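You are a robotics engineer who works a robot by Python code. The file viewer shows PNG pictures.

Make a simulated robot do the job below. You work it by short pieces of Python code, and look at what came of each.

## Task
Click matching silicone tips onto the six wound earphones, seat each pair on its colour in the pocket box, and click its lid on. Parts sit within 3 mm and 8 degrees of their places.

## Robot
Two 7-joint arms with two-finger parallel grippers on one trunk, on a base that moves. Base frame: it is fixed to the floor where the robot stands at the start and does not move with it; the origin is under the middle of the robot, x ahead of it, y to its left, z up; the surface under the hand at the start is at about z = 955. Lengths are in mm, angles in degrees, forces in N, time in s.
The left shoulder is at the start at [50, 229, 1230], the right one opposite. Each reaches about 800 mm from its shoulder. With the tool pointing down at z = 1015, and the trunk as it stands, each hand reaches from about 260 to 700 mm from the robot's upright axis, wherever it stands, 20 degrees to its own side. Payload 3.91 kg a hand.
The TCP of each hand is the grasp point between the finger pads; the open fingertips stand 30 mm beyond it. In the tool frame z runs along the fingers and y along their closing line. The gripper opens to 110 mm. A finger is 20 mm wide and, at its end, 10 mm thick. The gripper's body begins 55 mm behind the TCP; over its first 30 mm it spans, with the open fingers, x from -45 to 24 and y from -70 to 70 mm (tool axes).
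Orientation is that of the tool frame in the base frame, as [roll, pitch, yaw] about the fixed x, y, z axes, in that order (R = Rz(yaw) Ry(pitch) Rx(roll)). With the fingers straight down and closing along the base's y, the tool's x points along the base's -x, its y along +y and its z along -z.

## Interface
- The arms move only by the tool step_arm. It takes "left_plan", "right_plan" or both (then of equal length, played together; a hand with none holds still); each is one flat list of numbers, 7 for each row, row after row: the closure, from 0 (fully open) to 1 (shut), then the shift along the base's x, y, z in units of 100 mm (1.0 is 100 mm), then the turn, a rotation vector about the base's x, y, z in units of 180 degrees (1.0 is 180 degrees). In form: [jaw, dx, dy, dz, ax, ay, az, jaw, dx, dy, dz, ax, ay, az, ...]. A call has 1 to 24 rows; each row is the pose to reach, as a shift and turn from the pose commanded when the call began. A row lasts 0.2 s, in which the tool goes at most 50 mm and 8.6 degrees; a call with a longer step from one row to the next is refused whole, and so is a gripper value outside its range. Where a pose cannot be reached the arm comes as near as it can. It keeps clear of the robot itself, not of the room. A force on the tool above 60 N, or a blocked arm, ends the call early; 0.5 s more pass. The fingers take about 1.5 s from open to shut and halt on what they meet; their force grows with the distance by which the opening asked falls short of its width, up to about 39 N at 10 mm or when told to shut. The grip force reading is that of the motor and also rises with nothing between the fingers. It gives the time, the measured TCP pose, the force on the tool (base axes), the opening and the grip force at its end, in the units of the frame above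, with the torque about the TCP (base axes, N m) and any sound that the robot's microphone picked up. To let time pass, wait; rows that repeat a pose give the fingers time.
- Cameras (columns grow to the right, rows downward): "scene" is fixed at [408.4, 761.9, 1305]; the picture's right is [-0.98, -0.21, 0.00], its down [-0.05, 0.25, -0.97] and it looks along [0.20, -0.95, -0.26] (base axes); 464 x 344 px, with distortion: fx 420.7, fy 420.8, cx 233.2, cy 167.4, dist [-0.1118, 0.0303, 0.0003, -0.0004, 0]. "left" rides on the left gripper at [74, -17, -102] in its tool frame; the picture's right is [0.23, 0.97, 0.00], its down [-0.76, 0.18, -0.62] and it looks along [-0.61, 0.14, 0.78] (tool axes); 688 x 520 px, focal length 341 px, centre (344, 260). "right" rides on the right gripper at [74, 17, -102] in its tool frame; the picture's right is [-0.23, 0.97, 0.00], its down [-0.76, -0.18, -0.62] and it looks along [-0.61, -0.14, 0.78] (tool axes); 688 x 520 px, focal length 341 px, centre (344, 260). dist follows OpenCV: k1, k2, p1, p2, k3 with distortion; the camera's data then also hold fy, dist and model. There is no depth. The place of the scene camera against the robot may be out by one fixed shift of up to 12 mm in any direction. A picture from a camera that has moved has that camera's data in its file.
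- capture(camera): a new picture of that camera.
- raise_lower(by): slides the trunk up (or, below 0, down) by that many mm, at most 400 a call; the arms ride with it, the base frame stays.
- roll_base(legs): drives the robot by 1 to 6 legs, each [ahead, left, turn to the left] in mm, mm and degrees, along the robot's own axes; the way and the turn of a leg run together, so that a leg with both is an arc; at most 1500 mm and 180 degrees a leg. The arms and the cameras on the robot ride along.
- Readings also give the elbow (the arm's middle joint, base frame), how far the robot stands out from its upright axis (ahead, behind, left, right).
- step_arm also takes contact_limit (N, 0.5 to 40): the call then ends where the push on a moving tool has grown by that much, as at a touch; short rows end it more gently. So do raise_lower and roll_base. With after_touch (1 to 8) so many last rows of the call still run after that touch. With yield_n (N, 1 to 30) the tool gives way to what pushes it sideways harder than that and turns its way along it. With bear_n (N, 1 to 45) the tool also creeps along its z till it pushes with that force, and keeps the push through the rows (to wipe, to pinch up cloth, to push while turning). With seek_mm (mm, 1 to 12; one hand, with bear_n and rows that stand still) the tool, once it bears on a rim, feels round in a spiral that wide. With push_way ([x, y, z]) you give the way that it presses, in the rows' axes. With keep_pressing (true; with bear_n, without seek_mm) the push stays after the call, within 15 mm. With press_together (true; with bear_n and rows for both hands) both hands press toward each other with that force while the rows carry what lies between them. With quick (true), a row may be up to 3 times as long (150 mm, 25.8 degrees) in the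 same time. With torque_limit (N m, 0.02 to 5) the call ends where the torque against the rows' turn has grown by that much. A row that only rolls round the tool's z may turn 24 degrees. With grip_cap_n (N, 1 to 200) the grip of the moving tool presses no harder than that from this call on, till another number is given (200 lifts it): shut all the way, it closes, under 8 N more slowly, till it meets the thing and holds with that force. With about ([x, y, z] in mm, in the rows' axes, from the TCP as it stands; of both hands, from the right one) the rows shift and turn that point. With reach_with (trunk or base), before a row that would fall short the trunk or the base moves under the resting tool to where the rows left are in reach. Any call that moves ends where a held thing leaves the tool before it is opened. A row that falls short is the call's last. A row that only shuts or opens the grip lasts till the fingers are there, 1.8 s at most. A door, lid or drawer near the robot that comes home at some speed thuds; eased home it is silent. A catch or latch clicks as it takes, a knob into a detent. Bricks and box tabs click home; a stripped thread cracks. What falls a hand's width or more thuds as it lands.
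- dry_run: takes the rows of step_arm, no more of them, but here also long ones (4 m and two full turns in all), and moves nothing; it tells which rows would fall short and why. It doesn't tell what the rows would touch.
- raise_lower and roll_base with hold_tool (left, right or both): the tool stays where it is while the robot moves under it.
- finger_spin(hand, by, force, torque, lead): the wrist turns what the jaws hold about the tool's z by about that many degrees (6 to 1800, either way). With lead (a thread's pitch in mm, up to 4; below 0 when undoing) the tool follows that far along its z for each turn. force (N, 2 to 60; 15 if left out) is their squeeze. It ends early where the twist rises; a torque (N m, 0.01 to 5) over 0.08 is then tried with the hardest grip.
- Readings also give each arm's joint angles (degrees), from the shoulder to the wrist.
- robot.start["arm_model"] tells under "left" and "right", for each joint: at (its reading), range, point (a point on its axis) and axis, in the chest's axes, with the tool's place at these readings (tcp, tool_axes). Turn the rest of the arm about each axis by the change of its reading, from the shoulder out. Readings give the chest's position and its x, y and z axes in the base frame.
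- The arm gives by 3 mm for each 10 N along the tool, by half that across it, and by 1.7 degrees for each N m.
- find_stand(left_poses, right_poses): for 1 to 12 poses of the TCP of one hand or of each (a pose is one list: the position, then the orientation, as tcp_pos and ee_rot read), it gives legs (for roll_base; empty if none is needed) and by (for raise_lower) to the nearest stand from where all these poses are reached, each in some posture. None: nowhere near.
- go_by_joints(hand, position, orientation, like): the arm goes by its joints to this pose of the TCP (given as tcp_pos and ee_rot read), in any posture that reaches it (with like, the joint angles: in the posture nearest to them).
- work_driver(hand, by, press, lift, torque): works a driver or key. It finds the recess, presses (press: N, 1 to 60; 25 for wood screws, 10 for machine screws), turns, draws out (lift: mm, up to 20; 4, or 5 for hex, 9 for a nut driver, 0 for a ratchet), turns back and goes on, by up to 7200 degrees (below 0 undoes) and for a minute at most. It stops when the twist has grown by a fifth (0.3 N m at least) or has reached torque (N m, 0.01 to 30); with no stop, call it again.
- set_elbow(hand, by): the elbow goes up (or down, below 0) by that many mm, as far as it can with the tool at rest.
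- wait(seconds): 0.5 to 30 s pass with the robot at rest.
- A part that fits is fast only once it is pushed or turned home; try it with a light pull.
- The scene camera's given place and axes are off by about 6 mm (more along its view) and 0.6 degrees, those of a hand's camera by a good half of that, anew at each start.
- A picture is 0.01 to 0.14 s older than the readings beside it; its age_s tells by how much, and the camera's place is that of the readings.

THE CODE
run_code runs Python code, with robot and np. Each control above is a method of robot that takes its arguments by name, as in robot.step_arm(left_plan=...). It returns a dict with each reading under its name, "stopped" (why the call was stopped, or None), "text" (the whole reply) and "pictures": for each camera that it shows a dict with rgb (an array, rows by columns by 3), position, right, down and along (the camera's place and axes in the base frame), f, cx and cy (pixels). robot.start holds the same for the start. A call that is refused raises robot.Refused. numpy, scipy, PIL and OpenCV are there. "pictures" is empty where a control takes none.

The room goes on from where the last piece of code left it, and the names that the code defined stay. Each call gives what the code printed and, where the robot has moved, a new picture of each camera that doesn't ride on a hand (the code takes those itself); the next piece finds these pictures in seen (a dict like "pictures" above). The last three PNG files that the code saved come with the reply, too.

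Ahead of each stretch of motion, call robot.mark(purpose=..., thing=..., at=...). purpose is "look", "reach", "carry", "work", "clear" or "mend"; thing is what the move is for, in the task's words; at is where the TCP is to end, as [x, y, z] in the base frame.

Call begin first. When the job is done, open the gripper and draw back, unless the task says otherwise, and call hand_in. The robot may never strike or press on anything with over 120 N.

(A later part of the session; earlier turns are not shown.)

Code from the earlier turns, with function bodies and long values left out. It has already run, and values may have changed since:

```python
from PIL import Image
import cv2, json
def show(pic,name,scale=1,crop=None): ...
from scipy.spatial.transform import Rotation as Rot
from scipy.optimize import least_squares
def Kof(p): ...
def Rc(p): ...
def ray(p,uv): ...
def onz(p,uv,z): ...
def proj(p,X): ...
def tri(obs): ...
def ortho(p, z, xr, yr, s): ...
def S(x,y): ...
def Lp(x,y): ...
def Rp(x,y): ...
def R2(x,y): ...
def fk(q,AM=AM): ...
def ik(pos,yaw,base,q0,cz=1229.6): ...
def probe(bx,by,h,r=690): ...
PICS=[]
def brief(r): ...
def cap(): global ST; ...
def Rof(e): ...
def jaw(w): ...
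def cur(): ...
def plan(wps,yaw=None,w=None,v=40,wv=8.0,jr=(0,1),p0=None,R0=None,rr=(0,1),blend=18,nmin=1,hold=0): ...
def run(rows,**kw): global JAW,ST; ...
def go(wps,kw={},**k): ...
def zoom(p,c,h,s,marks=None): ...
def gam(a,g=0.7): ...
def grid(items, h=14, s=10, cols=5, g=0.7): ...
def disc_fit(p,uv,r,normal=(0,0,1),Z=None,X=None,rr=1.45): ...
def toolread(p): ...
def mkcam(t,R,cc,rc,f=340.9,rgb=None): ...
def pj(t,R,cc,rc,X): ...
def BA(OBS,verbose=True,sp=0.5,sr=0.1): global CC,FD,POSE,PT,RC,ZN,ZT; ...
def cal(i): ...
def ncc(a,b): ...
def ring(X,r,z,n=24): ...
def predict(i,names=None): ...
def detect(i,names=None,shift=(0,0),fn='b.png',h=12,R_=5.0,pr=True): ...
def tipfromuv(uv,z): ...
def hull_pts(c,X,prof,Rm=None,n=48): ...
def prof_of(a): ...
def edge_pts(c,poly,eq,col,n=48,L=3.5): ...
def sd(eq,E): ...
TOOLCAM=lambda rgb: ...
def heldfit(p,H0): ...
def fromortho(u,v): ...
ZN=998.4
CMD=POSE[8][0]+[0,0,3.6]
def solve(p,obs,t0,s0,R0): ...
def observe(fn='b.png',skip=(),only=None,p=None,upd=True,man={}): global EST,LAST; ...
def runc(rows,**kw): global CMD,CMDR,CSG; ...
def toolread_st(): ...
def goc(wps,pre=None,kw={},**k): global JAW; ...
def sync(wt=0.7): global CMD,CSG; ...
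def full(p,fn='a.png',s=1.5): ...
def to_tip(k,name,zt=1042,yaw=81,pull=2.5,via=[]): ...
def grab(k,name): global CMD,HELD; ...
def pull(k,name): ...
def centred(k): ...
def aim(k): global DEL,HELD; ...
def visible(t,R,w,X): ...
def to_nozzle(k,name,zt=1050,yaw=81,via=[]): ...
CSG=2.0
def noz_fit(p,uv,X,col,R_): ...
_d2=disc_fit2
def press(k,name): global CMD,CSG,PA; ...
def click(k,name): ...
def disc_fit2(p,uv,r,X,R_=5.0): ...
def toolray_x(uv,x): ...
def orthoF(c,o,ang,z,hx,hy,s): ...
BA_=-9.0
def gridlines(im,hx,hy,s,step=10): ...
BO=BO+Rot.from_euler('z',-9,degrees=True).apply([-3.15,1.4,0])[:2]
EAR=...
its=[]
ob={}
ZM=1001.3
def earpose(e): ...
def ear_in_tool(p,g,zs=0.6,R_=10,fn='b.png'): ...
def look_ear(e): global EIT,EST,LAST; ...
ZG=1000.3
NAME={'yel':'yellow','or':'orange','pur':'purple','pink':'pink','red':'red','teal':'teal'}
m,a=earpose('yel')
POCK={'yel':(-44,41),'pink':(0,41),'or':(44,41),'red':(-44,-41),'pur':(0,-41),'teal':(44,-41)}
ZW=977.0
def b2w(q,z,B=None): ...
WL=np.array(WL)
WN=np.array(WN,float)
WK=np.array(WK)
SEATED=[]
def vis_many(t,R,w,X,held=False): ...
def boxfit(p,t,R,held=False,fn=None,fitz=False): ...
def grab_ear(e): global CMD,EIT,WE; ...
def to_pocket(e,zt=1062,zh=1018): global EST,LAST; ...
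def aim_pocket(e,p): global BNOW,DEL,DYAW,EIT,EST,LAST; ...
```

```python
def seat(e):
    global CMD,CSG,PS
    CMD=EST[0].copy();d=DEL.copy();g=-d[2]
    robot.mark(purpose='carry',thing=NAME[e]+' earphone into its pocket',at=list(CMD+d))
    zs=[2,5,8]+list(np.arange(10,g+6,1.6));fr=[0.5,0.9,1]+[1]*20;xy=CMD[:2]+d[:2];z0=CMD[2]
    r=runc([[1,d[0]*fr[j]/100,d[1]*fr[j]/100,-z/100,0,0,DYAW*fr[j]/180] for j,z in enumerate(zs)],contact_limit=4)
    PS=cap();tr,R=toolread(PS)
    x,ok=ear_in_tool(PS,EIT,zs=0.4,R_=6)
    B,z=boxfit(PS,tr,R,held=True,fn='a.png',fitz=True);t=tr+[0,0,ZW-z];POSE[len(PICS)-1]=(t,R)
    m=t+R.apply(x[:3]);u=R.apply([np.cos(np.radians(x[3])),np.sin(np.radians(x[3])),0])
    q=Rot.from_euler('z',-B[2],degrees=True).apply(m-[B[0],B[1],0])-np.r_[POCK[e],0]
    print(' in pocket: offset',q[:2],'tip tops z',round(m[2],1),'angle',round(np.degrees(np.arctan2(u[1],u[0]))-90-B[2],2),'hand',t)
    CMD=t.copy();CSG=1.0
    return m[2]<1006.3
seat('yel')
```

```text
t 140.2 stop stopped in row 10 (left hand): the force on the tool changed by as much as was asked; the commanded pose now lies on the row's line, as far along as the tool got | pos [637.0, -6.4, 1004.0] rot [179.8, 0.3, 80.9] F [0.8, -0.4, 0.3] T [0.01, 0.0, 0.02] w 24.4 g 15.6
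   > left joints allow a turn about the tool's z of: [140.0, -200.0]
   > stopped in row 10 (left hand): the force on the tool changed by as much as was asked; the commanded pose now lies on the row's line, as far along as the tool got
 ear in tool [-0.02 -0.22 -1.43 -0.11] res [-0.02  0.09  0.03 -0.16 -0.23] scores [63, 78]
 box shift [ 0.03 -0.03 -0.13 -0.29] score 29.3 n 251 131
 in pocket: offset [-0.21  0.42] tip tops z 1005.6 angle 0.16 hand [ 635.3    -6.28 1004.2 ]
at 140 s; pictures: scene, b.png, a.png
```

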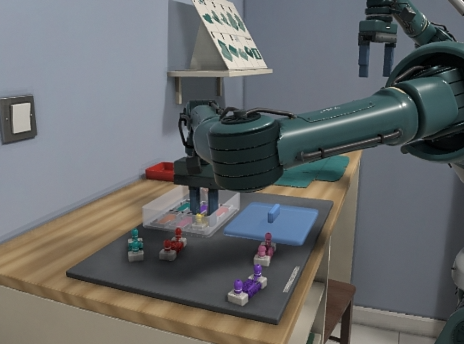

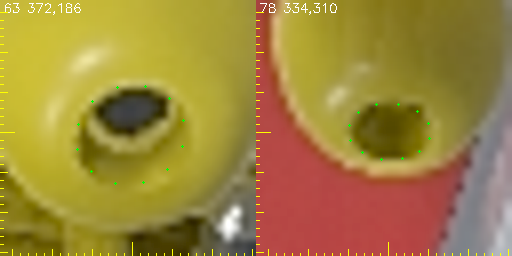

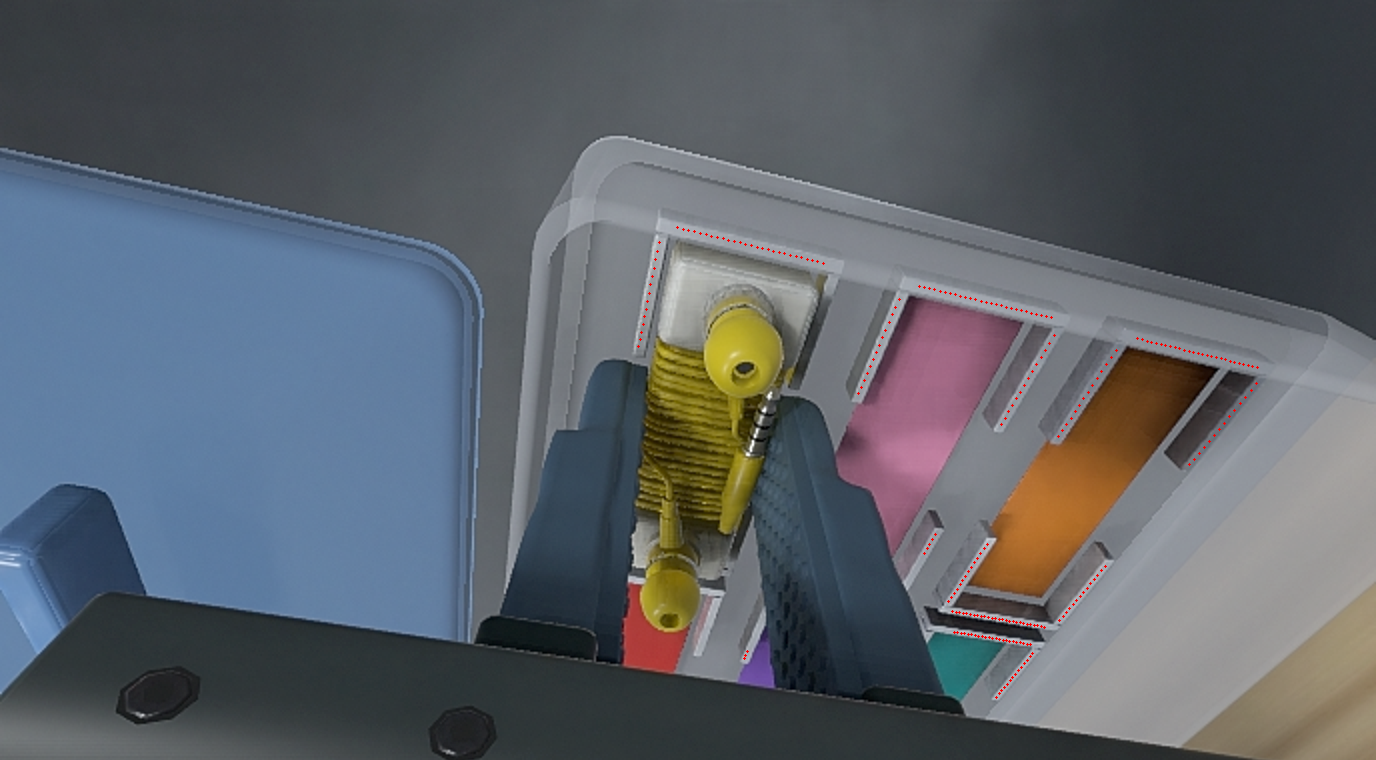

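```python
def release(e):
    s=-np.sign(POCK[e][0])*0.9;d=Rot.from_euler('z',BA_,degrees=True).apply([s,0,0])/100
    robot.mark(purpose='clear',thing=NAME[e]+' earphone',at=list(CMD+[0,0,45]))
    runc([[jaw(WE+4.2),0,0,-0.004,0,0,0],[jaw(WE+4.2),d[0]*.6,d[1]*.6,-0.004,0,0,0],[jaw(WE+4.2),d[0],d[1],0,0,0,0]])
    SEATED.append(e)
def to_ear(e,zt=1058,w=40):
    m,a=earpose(e)
    robot.mark(purpose='reach',thing=NAME[e]+' earphone',at=[m[0],m[1],ZG])
    goc([[CMD[0],CMD[1],zt],[m[0],m[1],zt-4],[m[0],m[1],ZG+2]],yaw=a,w=w,jr=(0.4,0.7),v=40,blend=14,rr=(0.25,0.72))
    return look_ear(e) and np.abs(EIT[:2]).max()<4 and abs(EIT[3])<6
release('yel')
p=cap();show(gam(zoom(p,(340,200),(130,110),4)),'c.png')
if to_ear('pink') and grab_ear('pink'): to_pocket('pink')
```

```text
t 141.0 stop None | pos [637.0, -5.2, 1002.7] rot [179.8, 0.3, 80.9] F [-0.4, 0.1, -0.1] T [-0.02, 0.06, 0.03] w 28.2 g 0.1
   > left joints allow a turn about the tool's z of: [140.0, -200.0]
t 143.4 stop None | pos [496.6, 102.9, 1001.8] rot [179.9, 0.1, 85.9] F [-0.6, -0.3, -0.1] T [0.01, -0.02, 0.0] w 39.8 g 0.1
   > left joints allow a turn about the tool's z of: [150.0, -190.0]
 ear in tool [-0.74 -0.01  0.92 -0.23] res [ 0.02 -0.1  -0.03  0.18  0.36] scores [52, 54]
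 hand [ 496.15  102.45 1002.22] read [ 496.18  102.81 1001.84] cmd [ 496.1  101.8 1002.3]
t 144.9 stop None | pos [495.5, 102.0, 1000.4] rot [179.8, 0.2, 85.9] F [-0.3, -0.8, 0.1] T [-0.05, 0.03, 0.0] w 24.3 g 15.2
   > left joints allow a turn about the tool's z of: [150.0, -190.0]
 ear in tool [ 0.36  0.47 -0.66 -0.14] res [ 0.03 -0.15 -0.04  0.27  0.57] scores [54, 42]
t 147.5 stop None | pos [678.0, -13.8, 1016.9] rot [180.0, 0.1, 80.8] F [0.1, 0.1, -1.2] T [0.0, -0.01, 0.03] w 24.3 g 15.0
   > left joints allow a turn about the tool's z of: [130.0, -210.0]
 ear in tool [ 0.43  0.17 -0.81 -0.17] res [-0.06  0.28  0.08 -0.49 -0.52] scores [64, 84]
 box shift [-1.02  0.3   0.31  0.15] score 18.9 n 144 81
 hand [ 677.6   -13.65 1017.  ] read-cmd [-0.62  0.39 -1.31] delta [ -0.57   0.   -13.71] dyaw 0.39 True
at 148 s; pictures: scene, c.png, b.png, a.png
```

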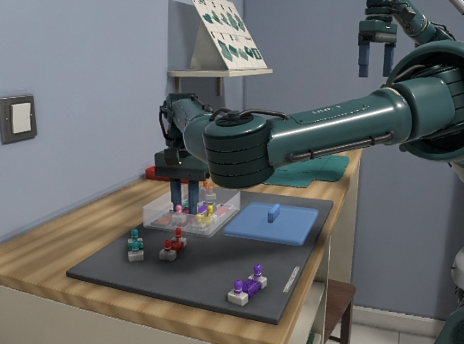

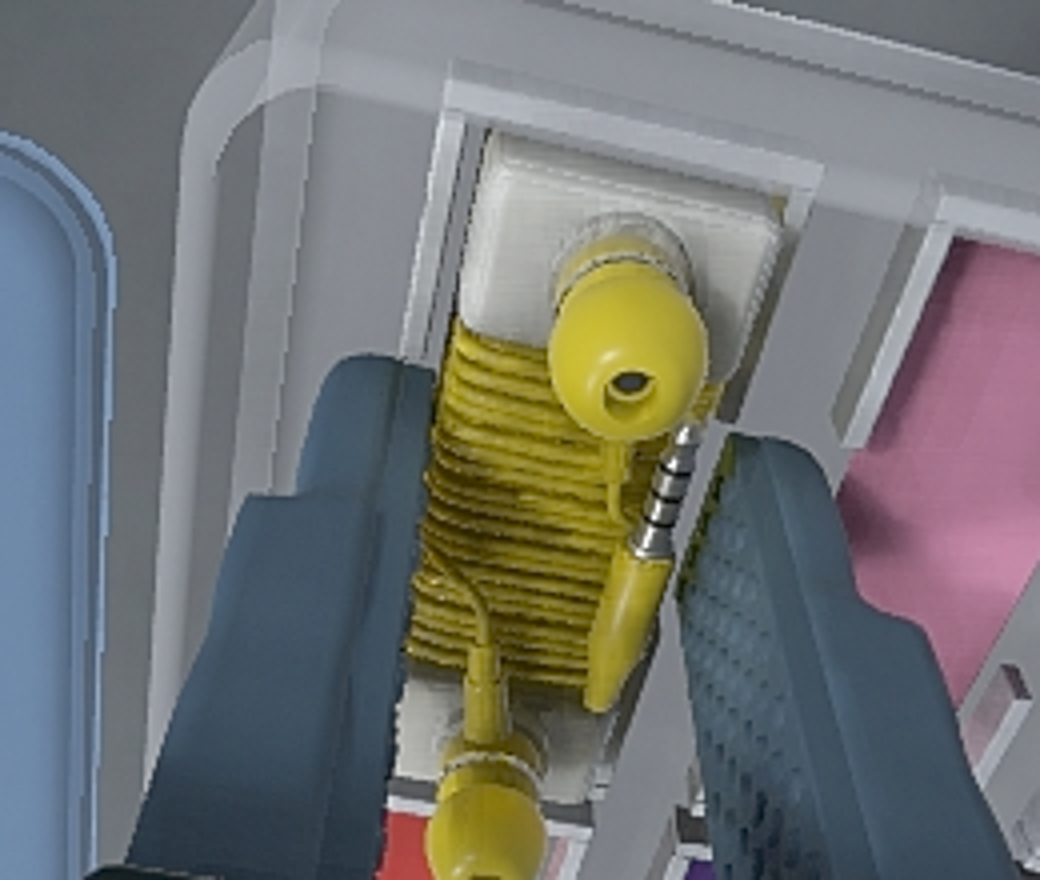

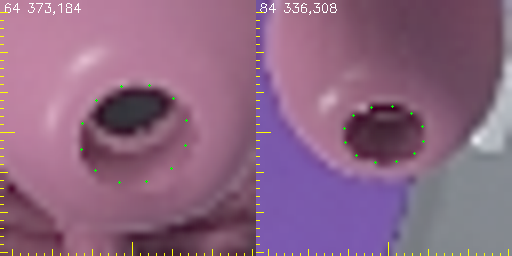

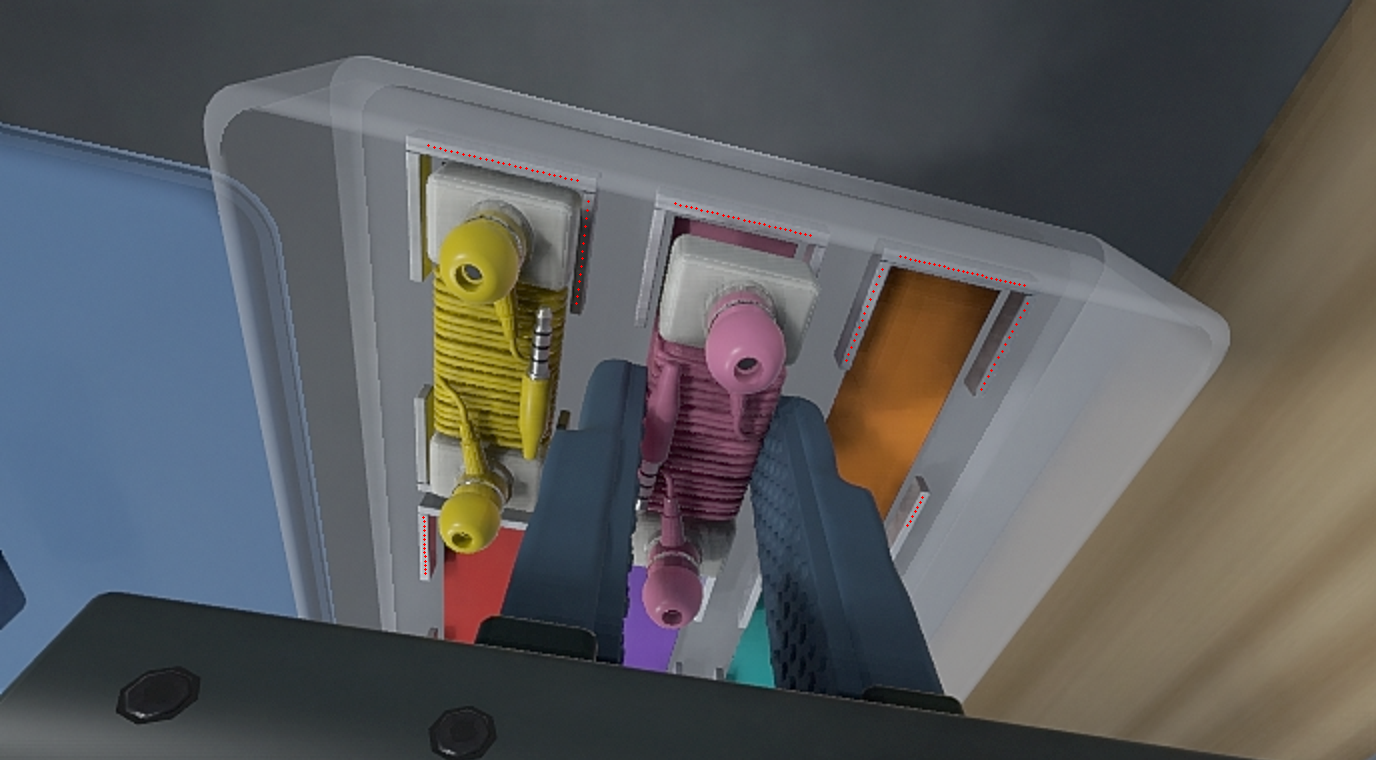

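```python
DYAW*=0.5
if seat('pink'):
    release('pink')
    if to_ear('or') and grab_ear('or'): to_pocket('or')
```

```text
t 149.9 stop stopped in row 9 (left hand): the force on the tool changed by as much as was asked; the commanded pose now lies on the row's line, as far along as the tool got | pos [677.6, -13.9, 1003.8] rot [179.9, 0.1, 80.8] F [0.3, 0.2, 1.0] T [-0.03, 0.01, 0.02] w 24.3 g 15.1
   > left joints allow a turn about the tool's z of: [130.0, -210.0]
   > stopped in row 9 (left hand): the force on the tool changed by as much as was asked; the commanded pose now lies on the row's line, as far along as the tool got
 ear in tool [ 0.47  0.12 -0.88 -0.11] res [-0.01  0.07  0.02 -0.12 -0.17] scores [64, 72]
 box shift [-1.32  0.95  0.2   0.22] score 24.4 n 147 81
 in pocket: offset [-0.13 -0.85] tip tops z 1004.8 angle -0.31 hand [ 676.6   -13.93 1003.91]
t 151.3 stop None | pos [677.5, -14.2, 1002.8] rot [180.0, 0.1, 80.8] F [-0.6, 0.1, 0.0] T [0.0, -0.05, 0.04] w 29.8 g 0.0
   > left joints allow a turn about the tool's z of: [130.0, -210.0]
t 154.4 stop None | pos [682.2, -203.7, 1001.0] rot [179.9, 0.3, 118.6] F [0.5, 0.6, -0.2] T [0.01, -0.04, -0.02] w 40.1 g 0.0
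   > left joints allow a turn about the tool's z of: [170.0, -180.0]
 ear in tool [-0.75  1.22  0.74 -0.01] res [ 0.02 -0.09 -0.03  0.17  0.34] scores [45, 32]
 hand [ 681.34 -204.87 1002.04] read [ 681.39 -204.77 1001.59] cmd [ 681.25 -205.05 1002.3 ]
t 156.1 stop None | pos [682.6, -205.7, 999.2] rot [179.9, 0.3, 118.6] F [-0.3, 0.8, -0.2] T [0.0, -0.02, -0.02] w 24.4 g 19.1
   > left joints allow a turn about the tool's z of: [170.0, -190.0]
 ear in tool [-0.57  0.08 -1.49 -0.17] res [-0.05  0.22  0.06 -0.39 -0.81] scores [50, 35]
t 158.8 stop None | pos [723.5, -20.8, 1017.6] rot [179.9, 0.1, 80.8] F [-0.3, 0.1, -0.4] T [0.01, 0.02, -0.01] w 24.4 g 18.5
   > left joints allow a turn about the tool's z of: [120.0, -220.0]
 ear in tool [-0.56 -0.13 -1.59  0.04] res [-0.04  0.18  0.05 -0.32 -0.33] scores [37, 79]
 box shift [-2.2   0.79  0.08  0.39] score 19.0 n 173 95
 hand [ 722.62  -20.65 1017.45] read-cmd [ 0.96 -1.1  -0.24] delta [ -2.99   1.61 -14.94] dyaw 0.33 True
at 159 s; pictures: scene, b.png, a.png
```

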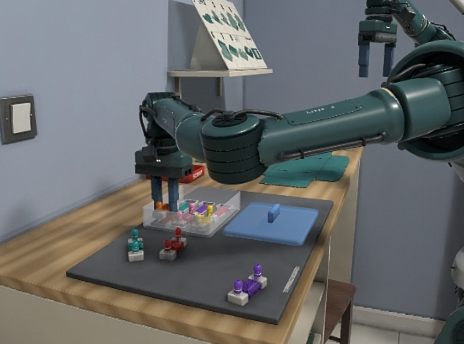

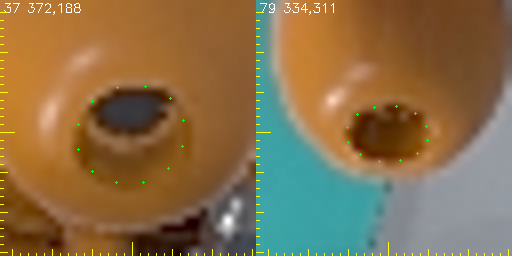

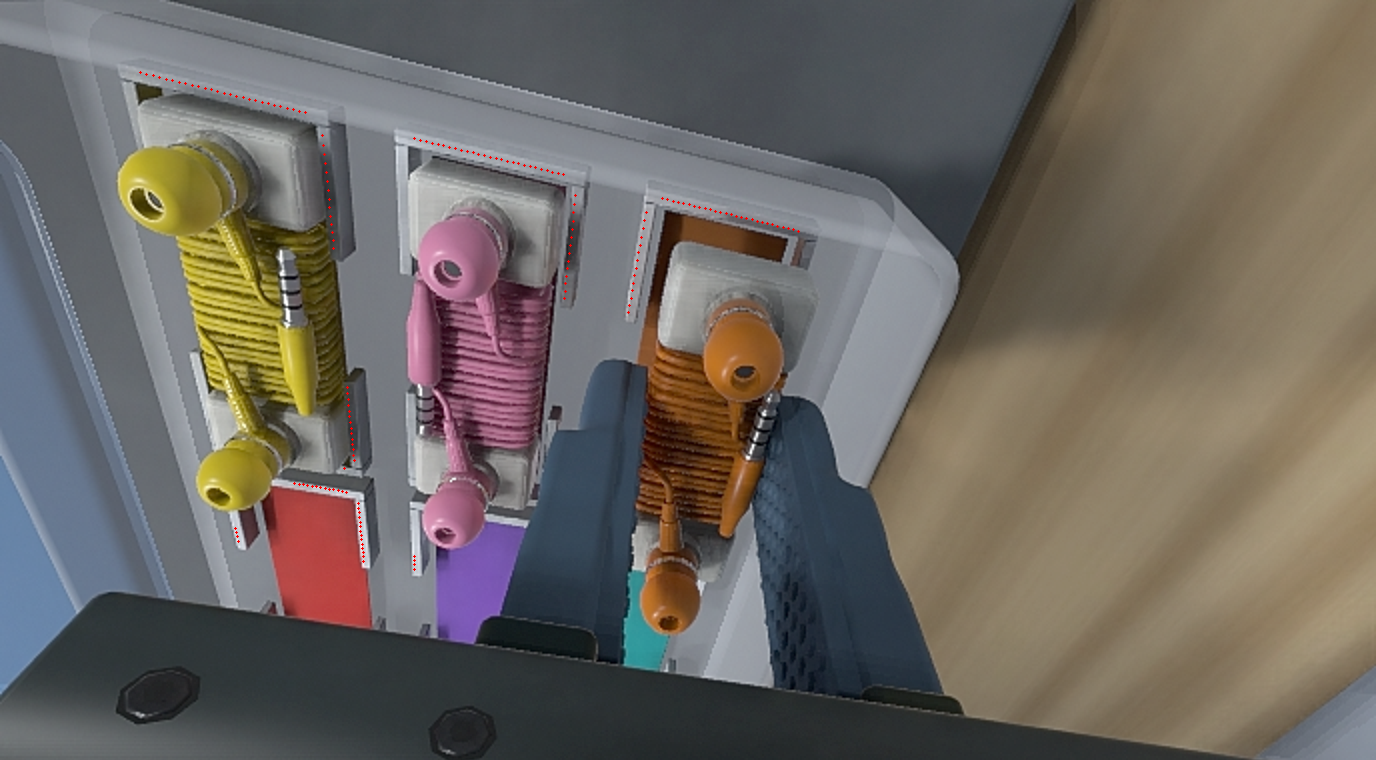

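```python
def seat(e):
    global CMD,CSG,PS,BO
    CMD=EST[0].copy();d=DEL.copy();g=-d[2]
    robot.mark(purpose='carry',thing=NAME[e]+' earphone into its pocket',at=list(CMD+d))
    zs=[1.2,3.5,7]+list(np.arange(9.5,g+6,1.6));fr=[0.65,1,1]+[1]*20
    r=runc([[1,d[0]*fr[j]/100,d[1]*fr[j]/100,-z/100,0,0,0.6*DYAW*fr[j]/180] for j,z in enumerate(zs)],contact_limit=4)
    PS=cap();tr,R=toolread(PS)
    x,ok=ear_in_tool(PS,EIT,zs=0.4,R_=6)
    B,z=boxfit(PS,tr,R,held=True,fn='a.png',fitz=True);t=tr+[0,0,ZW-z];POSE[len(PICS)-1]=(t,R)
    m=t+R.apply(x[:3]);u=R.apply([np.cos(np.radians(x[3])),np.sin(np.radians(x[3])),0])
    q=Rot.from_euler('z',-B[2],degrees=True).apply(m-[B[0],B[1],0])-np.r_[POCK[e],0]
    print(' in pocket: offset',q[:2],'tip tops z',round(m[2],1),'angle',round(np.degrees(np.arctan2(u[1],u[0]))-90-B[2],2),'hand',t)
    CMD=t.copy();CSG=1.0;BO=0.4*BO+0.3*B[:2]+0.3*BNOW[:2]
    return m[2]<1006.5
def release(e):
    s=-np.sign(POCK[e][0])*0.8;d=Rot.from_euler('z',BA_,degrees=True).apply([s,0,0])/100;w=WE+(3.6 if s else 4.5)
    robot.mark(purpose='clear',thing=NAME[e]+' earphone',at=list(CMD+[0,0,45]))
    runc([[jaw(w),d[0],d[1],-0.003,0,0,0],[jaw(w),d[0],d[1],-0.003,0,0,0],[jaw(w),d[0],d[1],-0.003,0,0,0]])
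    SEATED.append(e)
seat('or')
```

```text
t 160.4 stop stopped in row 6 (left hand): the force on the tool changed by as much as was asked; the commanded pose now lies on the row's line, as far along as the tool got | pos [719.0, -18.5, 1009.5] rot [179.9, 0.1, 80.8] F [0.0, -0.3, 0.5] T [-0.01, -0.01, -0.02] w 24.4 g 19.0
   > left joints allow a turn about the tool's z of: [120.0, -220.0]
   > stopped in row 6 (left hand): the force on the tool changed by as much as was asked; the commanded pose now lies on the row's line, as far along as the tool got
 ear in tool [-0.62 -0.21 -1.6  -0.16] res [-0.    0.01  0.   -0.01 -0.02] scores [39, 76]
 box shift [-0.69  0.58 -0.04  0.12] score 24.3 n 153 69
 in pocket: offset [-2.6  -0.09] tip tops z 1012.0 angle 0.0 hand [ 719.04  -19.06 1010.36]
at 160 s; pictures: scene, b.png, a.png
```

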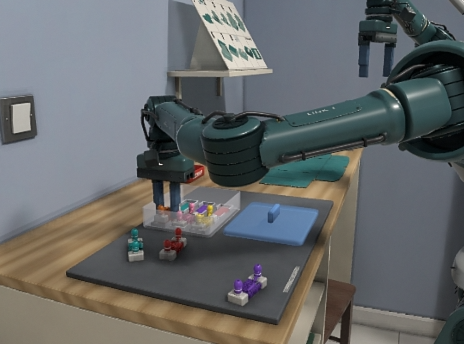

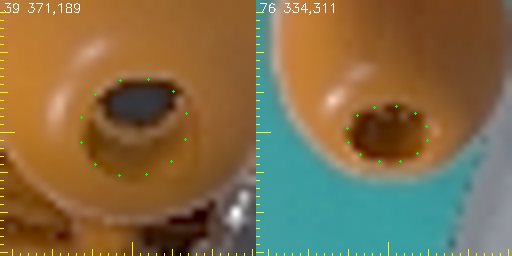

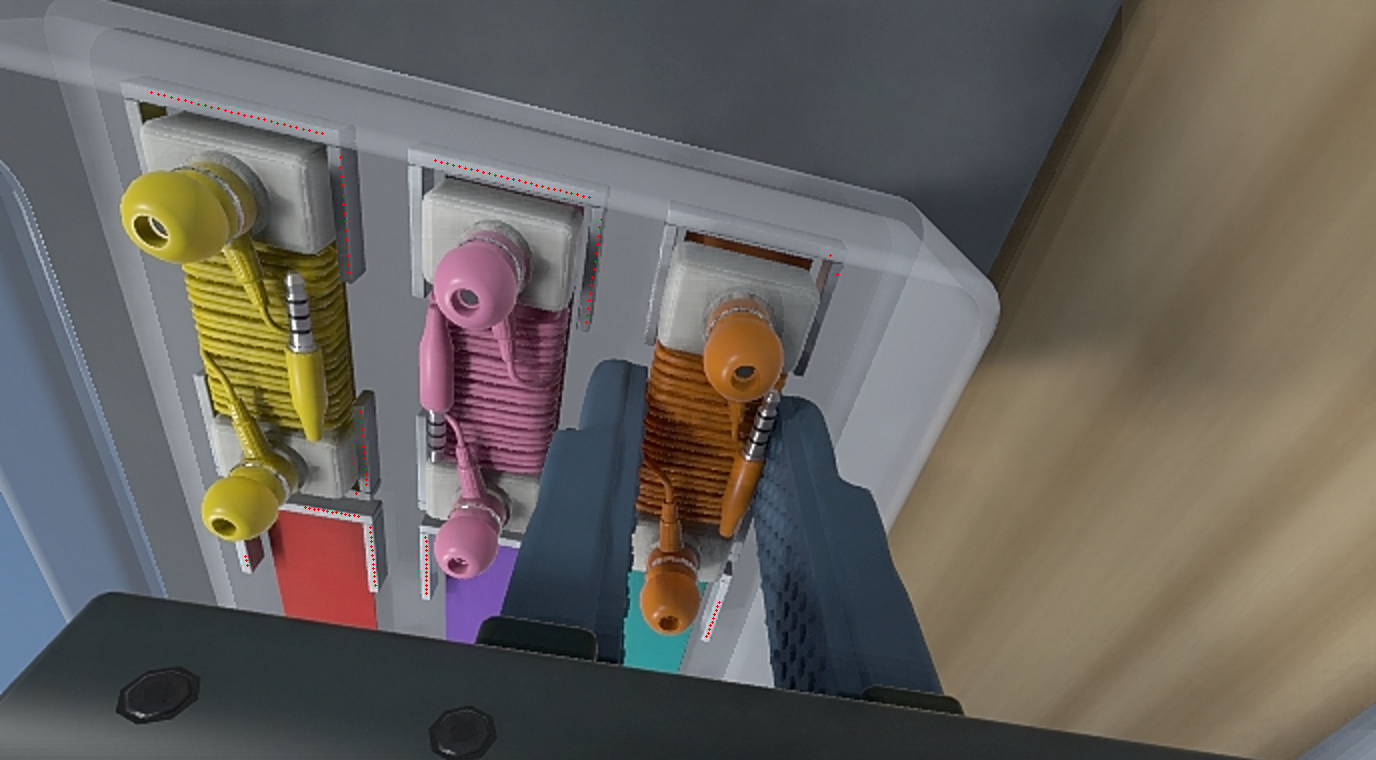

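```python
d=Rot.from_euler('z',BA_,degrees=True).apply([2.0,0,0])/100
robot.mark(purpose='mend',thing='orange earphone into its pocket',at=[721,-19.4,1003.5])
runc([[1,d[0]*.3,d[1]*.3,0.01,0,0,0],[1,d[0],d[1],0.012,0,0,0]])
aim_pocket('or',cap())
```

```text
t 161.0 stop None | pos [721.6, -17.1, 1010.8] rot [-180.0, 0.0, 80.8] F [-0.5, 0.1, -0.4] T [-0.01, 0.0, 0.01] w 24.4 g 18.6
   > left joints allow a turn about the tool's z of: [120.0, -220.0]
 ear in tool [-0.54 -0.16 -1.65 -0.03] res [-0.02  0.1   0.03 -0.18 -0.19] scores [37, 74]
 box shift [-0.83  0.3   0.17  0.01] score 23.2 n 144 68
 hand [ 721.41  -18.44 1011.01] read-cmd [ 0.6   1.44 -0.83] delta [-1.26 -0.66 -8.55] dyaw 0.33 True
at 161 s; pictures: scene, b.png, a.png
```

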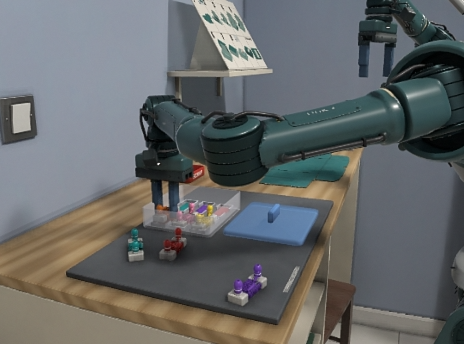

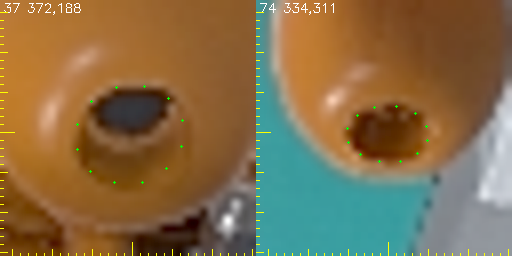

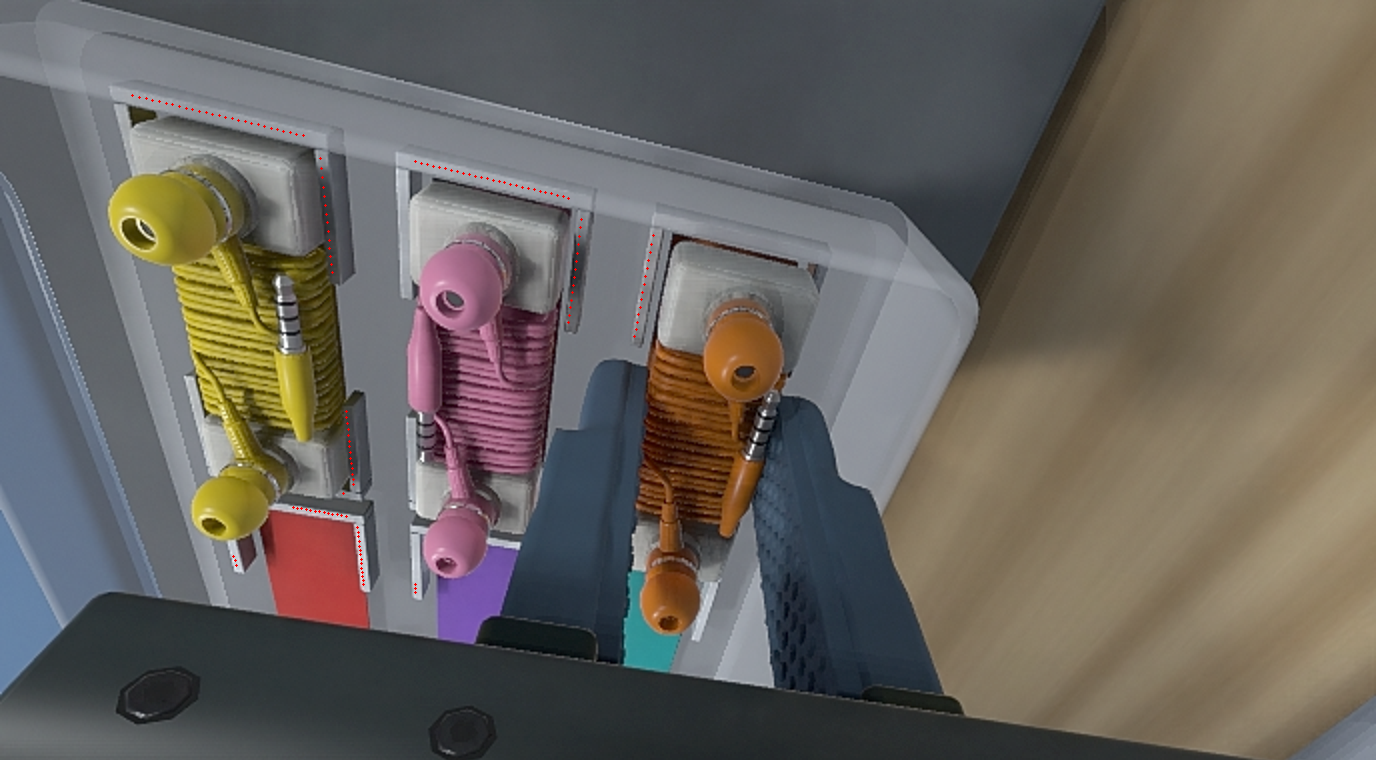

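```python
def seat(e,gain=None):
    global CMD,CSG,PS,BO
    CMD=EST[0].copy();d=DEL.copy();g=-d[2]
    n=np.linalg.norm(d[:2]);d[:2]*=gain if gain is not None else max(0.3,(n-0.6)/max(n,1e-6))
    robot.mark(purpose='carry',thing=NAME[e]+' earphone into its pocket',at=list(CMD+d))
    zs=([1.2,3.5,7]+list(np.arange(9.5,g+6,1.6))) if g>12 else list(np.arange(1.0,g+6,1.6));fr=[0.65,1,1]+[1]*20
    r=runc([[1,d[0]*fr[j]/100,d[1]*fr[j]/100,-z/100,0,0,0.6*DYAW*fr[j]/180] for j,z in enumerate(zs)],contact_limit=4)
    PS=cap();tr,R=toolread(PS)
    x,ok=ear_in_tool(PS,EIT,zs=0.4,R_=6)
    B,z=boxfit(PS,tr,R,held=True,fn='a.png',fitz=True);t=tr+[0,0,ZW-z];POSE[len(PICS)-1]=(t,R)
    m=t+R.apply(x[:3]);u=R.apply([np.cos(np.radians(x[3])),np.sin(np.radians(x[3])),0])
    q=Rot.from_euler('z',-B[2],degrees=True).apply(m-[B[0],B[1],0])-np.r_[POCK[e],0]
    print(' in pocket: offset',q[:2],'tip tops z',round(m[2],1),'angle',round(np.degrees(np.arctan2(u[1],u[0]))-90-B[2],2),'hand',t)
    CMD=t.copy();CSG=1.0;BO=0.5*BO+0.25*B[:2]+0.25*BNOW[:2]
    return m[2]<1006.5
seat('or',gain=0.35)
```

```text
t 163.2 stop stopped in row 9 (left hand): the force on the tool changed by as much as was asked; the commanded pose now lies on the row's line, as far along as the tool got | pos [720.6, -18.1, 1003.8] rot [179.9, 0.1, 81.2] F [0.2, 0.1, 0.4] T [-0.01, -0.02, 0.02] w 24.4 g 18.7
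   > left joints allow a turn about the tool's z of: [120.0, -220.0]
   > stopped in row 9 (left hand): the force on the tool changed by as much as was asked; the commanded pose now lies on the row's line, as far along as the tool got
 ear in tool [-0.54 -0.17 -1.67 -0.1 ] res [-0.    0.02  0.01 -0.04 -0.05] scores [38, 67]
 box shift [-0.23  0.96  0.21  0.22] score 22.6 n 129 68
 in pocket: offset [-0.74  0.35] tip tops z 1005.3 angle 0.11 hand [ 720.34  -17.99 1003.62]
at 163 s; pictures: scene, b.png, a.png
```

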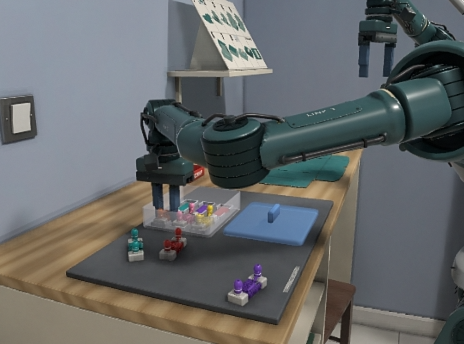

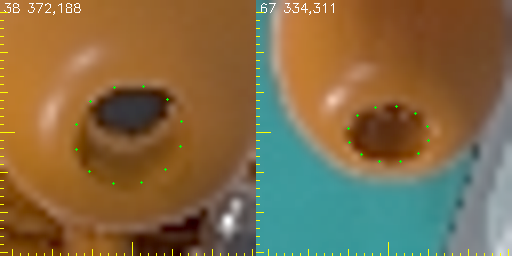

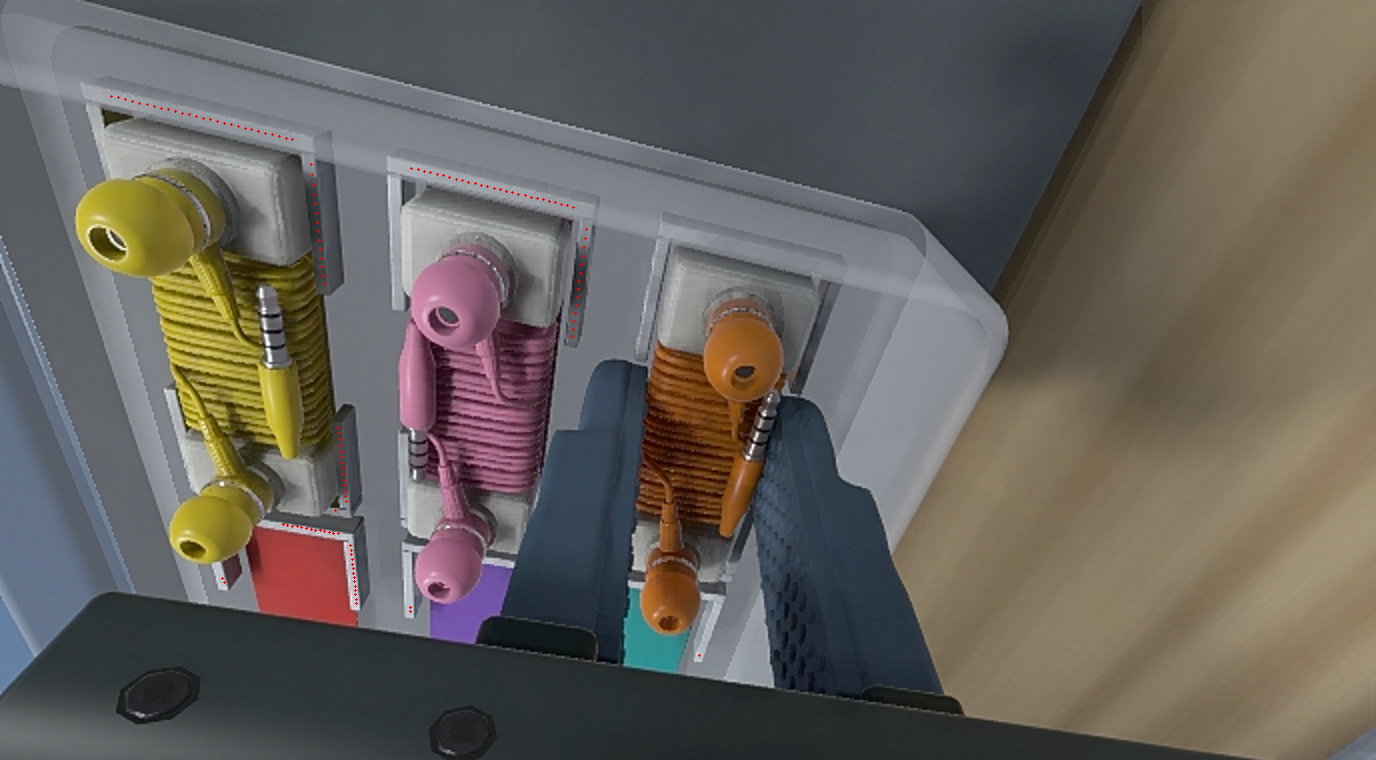

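```python
def release(e,off=0.0):
    sg=-np.sign(POCK[e][0]);s=sg*float(np.clip(0.8-sg*off,0,1.2));d=Rot.from_euler('z',BA_,degrees=True).apply([s,0,0])/100;w=WE+(3.6 if sg else 4.5)
    robot.mark(purpose='clear',thing=NAME[e]+' earphone',at=list(CMD+[0,0,45]))
    runc([[jaw(w),d[0],d[1],-0.003,0,0,0],[jaw(w),d[0],d[1],-0.003,0,0,0]])
    SEATED.append(e)
release('or',-0.74)
if to_ear('teal') and grab_ear('teal'): to_pocket('teal',zh=1016)
```

```text
t 163.9 stop None | pos [721.2, -19.0, 1003.1] rot [179.9, 0.1, 81.2] F [-0.1, 0.3, -0.7] T [0.02, 0.01, -0.03] w 28.2 g 0.0
   > left joints allow a turn about the tool's z of: [120.0, -220.0]
t 166.9 stop None | pos [723.8, 135.2, 999.8] rot [179.6, 0.4, 117.1] F [0.8, 0.3, -0.3] T [0.04, 0.01, 0.01] w 39.1 g 0.0
   > left joints allow a turn about the tool's z of: [140.0, -190.0]
 ear in tool [-0.43 -0.69  0.45  1.46] res [ 0.06 -0.23 -0.07  0.41  0.85] scores [42, 35]
 hand [ 722.37  134.95 1001.75] read [ 722.59  135.   1000.67] cmd [ 721.95  134.85 1002.3 ]
t 168.4 stop None | pos [722.7, 132.9, 1000.6] rot [179.7, 0.3, 115.7] F [0.0, 0.1, 0.8] T [-0.02, 0.0, -0.01] w 24.6 g 14.8
   > left joints allow a turn about the tool's z of: [140.0, -190.0]
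 ear in tool [ 0.3  -0.01 -0.89 -0.15] res [ 0.01 -0.05 -0.01  0.09  0.19] scores [41, 30]
t 171.3 stop None | pos [708.3, -102.9, 1016.6] rot [179.9, 0.2, 80.9] F [0.5, -0.3, 0.0] T [-0.01, 0.03, 0.0] w 24.6 g 15.6
   > left joints allow a turn about the tool's z of: [130.0, -220.0]
 ear in tool [ 0.52 -0.04 -1.01 -0.3 ] res [-0.05  0.22  0.06 -0.4  -0.42] scores [41, 59]
 box shift [ 1.31  0.03 -0.13 -0.07] score 29.1 n 313 161
 hand [ 707.93 -102.02 1016.25] read-cmd [-0.09 -1.45  0.29] delta [  0.88   0.83 -13.16] dyaw -0.35 True
at 171 s; pictures: scene, b.png, a.png
```

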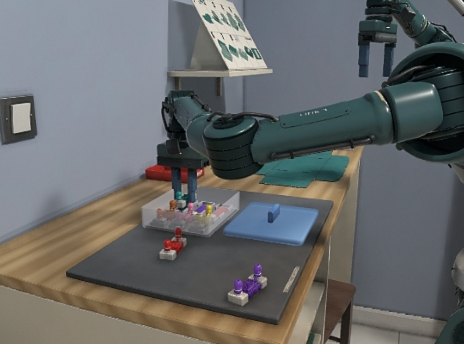

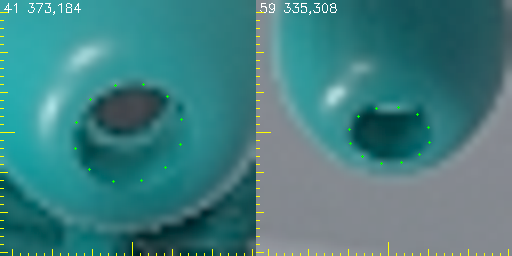

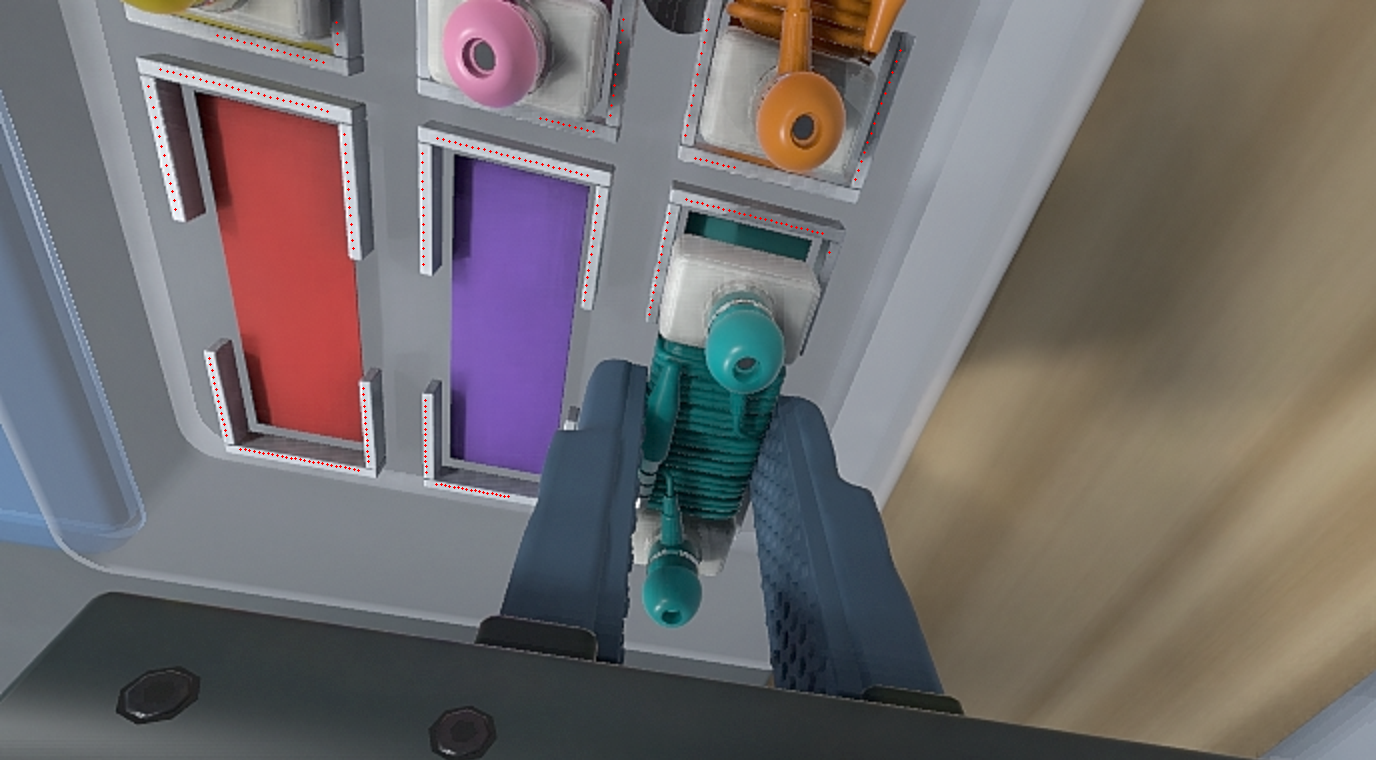

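```python
seat('teal')
```

```text
t 172.6 stop stopped in row 4 (left hand): the force on the tool changed by as much as was asked; the commanded pose now lies on the row's line, as far along as the tool got | pos [710.3, -101.9, 1010.9] rot [179.7, 0.2, 80.4] F [0.5, -0.9, 0.4] T [-0.03, 0.06, 0.04] w 24.6 g 15.2
   > left joints allow a turn about the tool's z of: [130.0, -220.0]
   > stopped in row 4 (left hand): the force on the tool changed by as much as was asked; the commanded pose now lies on the row's line, as far along as the tool got
 ear in tool [ 0.65 -0.05 -1.2  -0.34] res [-0.04  0.18  0.05 -0.32 -0.46] scores [38, 55]
 box shift [ 2.03 -1.36  0.03 -0.05] score 31.3 n 301 163
 in pocket: offset [-0.98  0.54] tip tops z 1012.4 angle -0.32 hand [ 709.14 -102.08 1011.19]
at 173 s; pictures: scene, b.png, a.png
```

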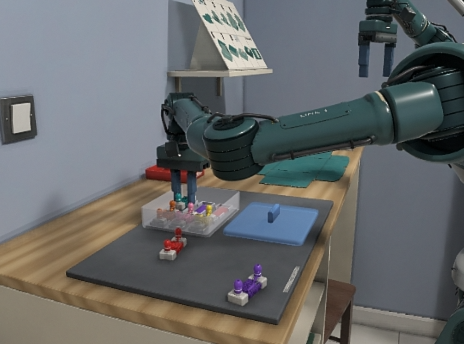

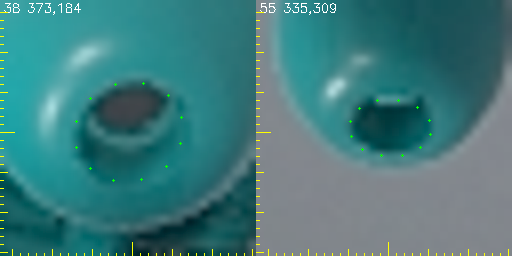

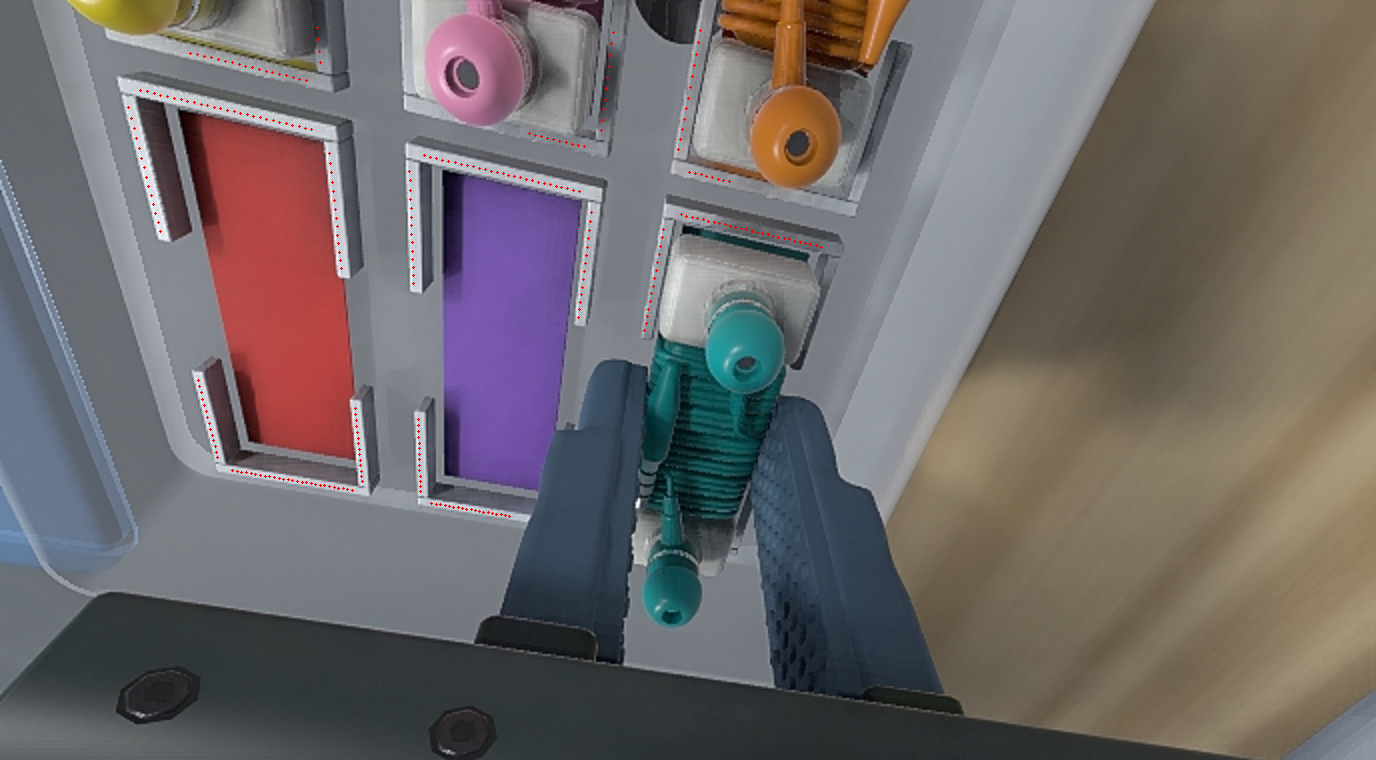

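```python
t,R=POSE[len(PICS)-1];c=mkcam(t,R,CC,RC,rgb=PS['rgb']);B,z=boxfit(PS,t,R,held=True,fitz=False)
def rect(hx,hy,n=30):
    s=np.linspace(-1,1,n);return np.vstack([np.c_[s*hx,0*s+hy],np.c_[s*hx,0*s-hy],np.c_[0*s+hx,s*hy],np.c_[0*s-hx,s*hy]])
mk=proj(c,b2w(rect(14.5,36.5)+POCK['teal'],ZW,B))
show(np.hstack([gam(zoom(PS,(372,145),(60,55),7,mk)),np.pad(gam(zoom(PS,(345,275),(40,35),7,mk)),((0,280),(0,0),(0,0)))]),'a.png')
cb=np.array(b2w([0,-41],0,B)[:2])
show(gridlines(gam(orthoF(c,cb,B[2],ZW,65,50,9)),65,50,9,5),'b.png')
```

```text
box shift [ 1.2  -1.03  0.02] score 31.2 n 300 161
at 173 s; pictures: a.png, b.png
```

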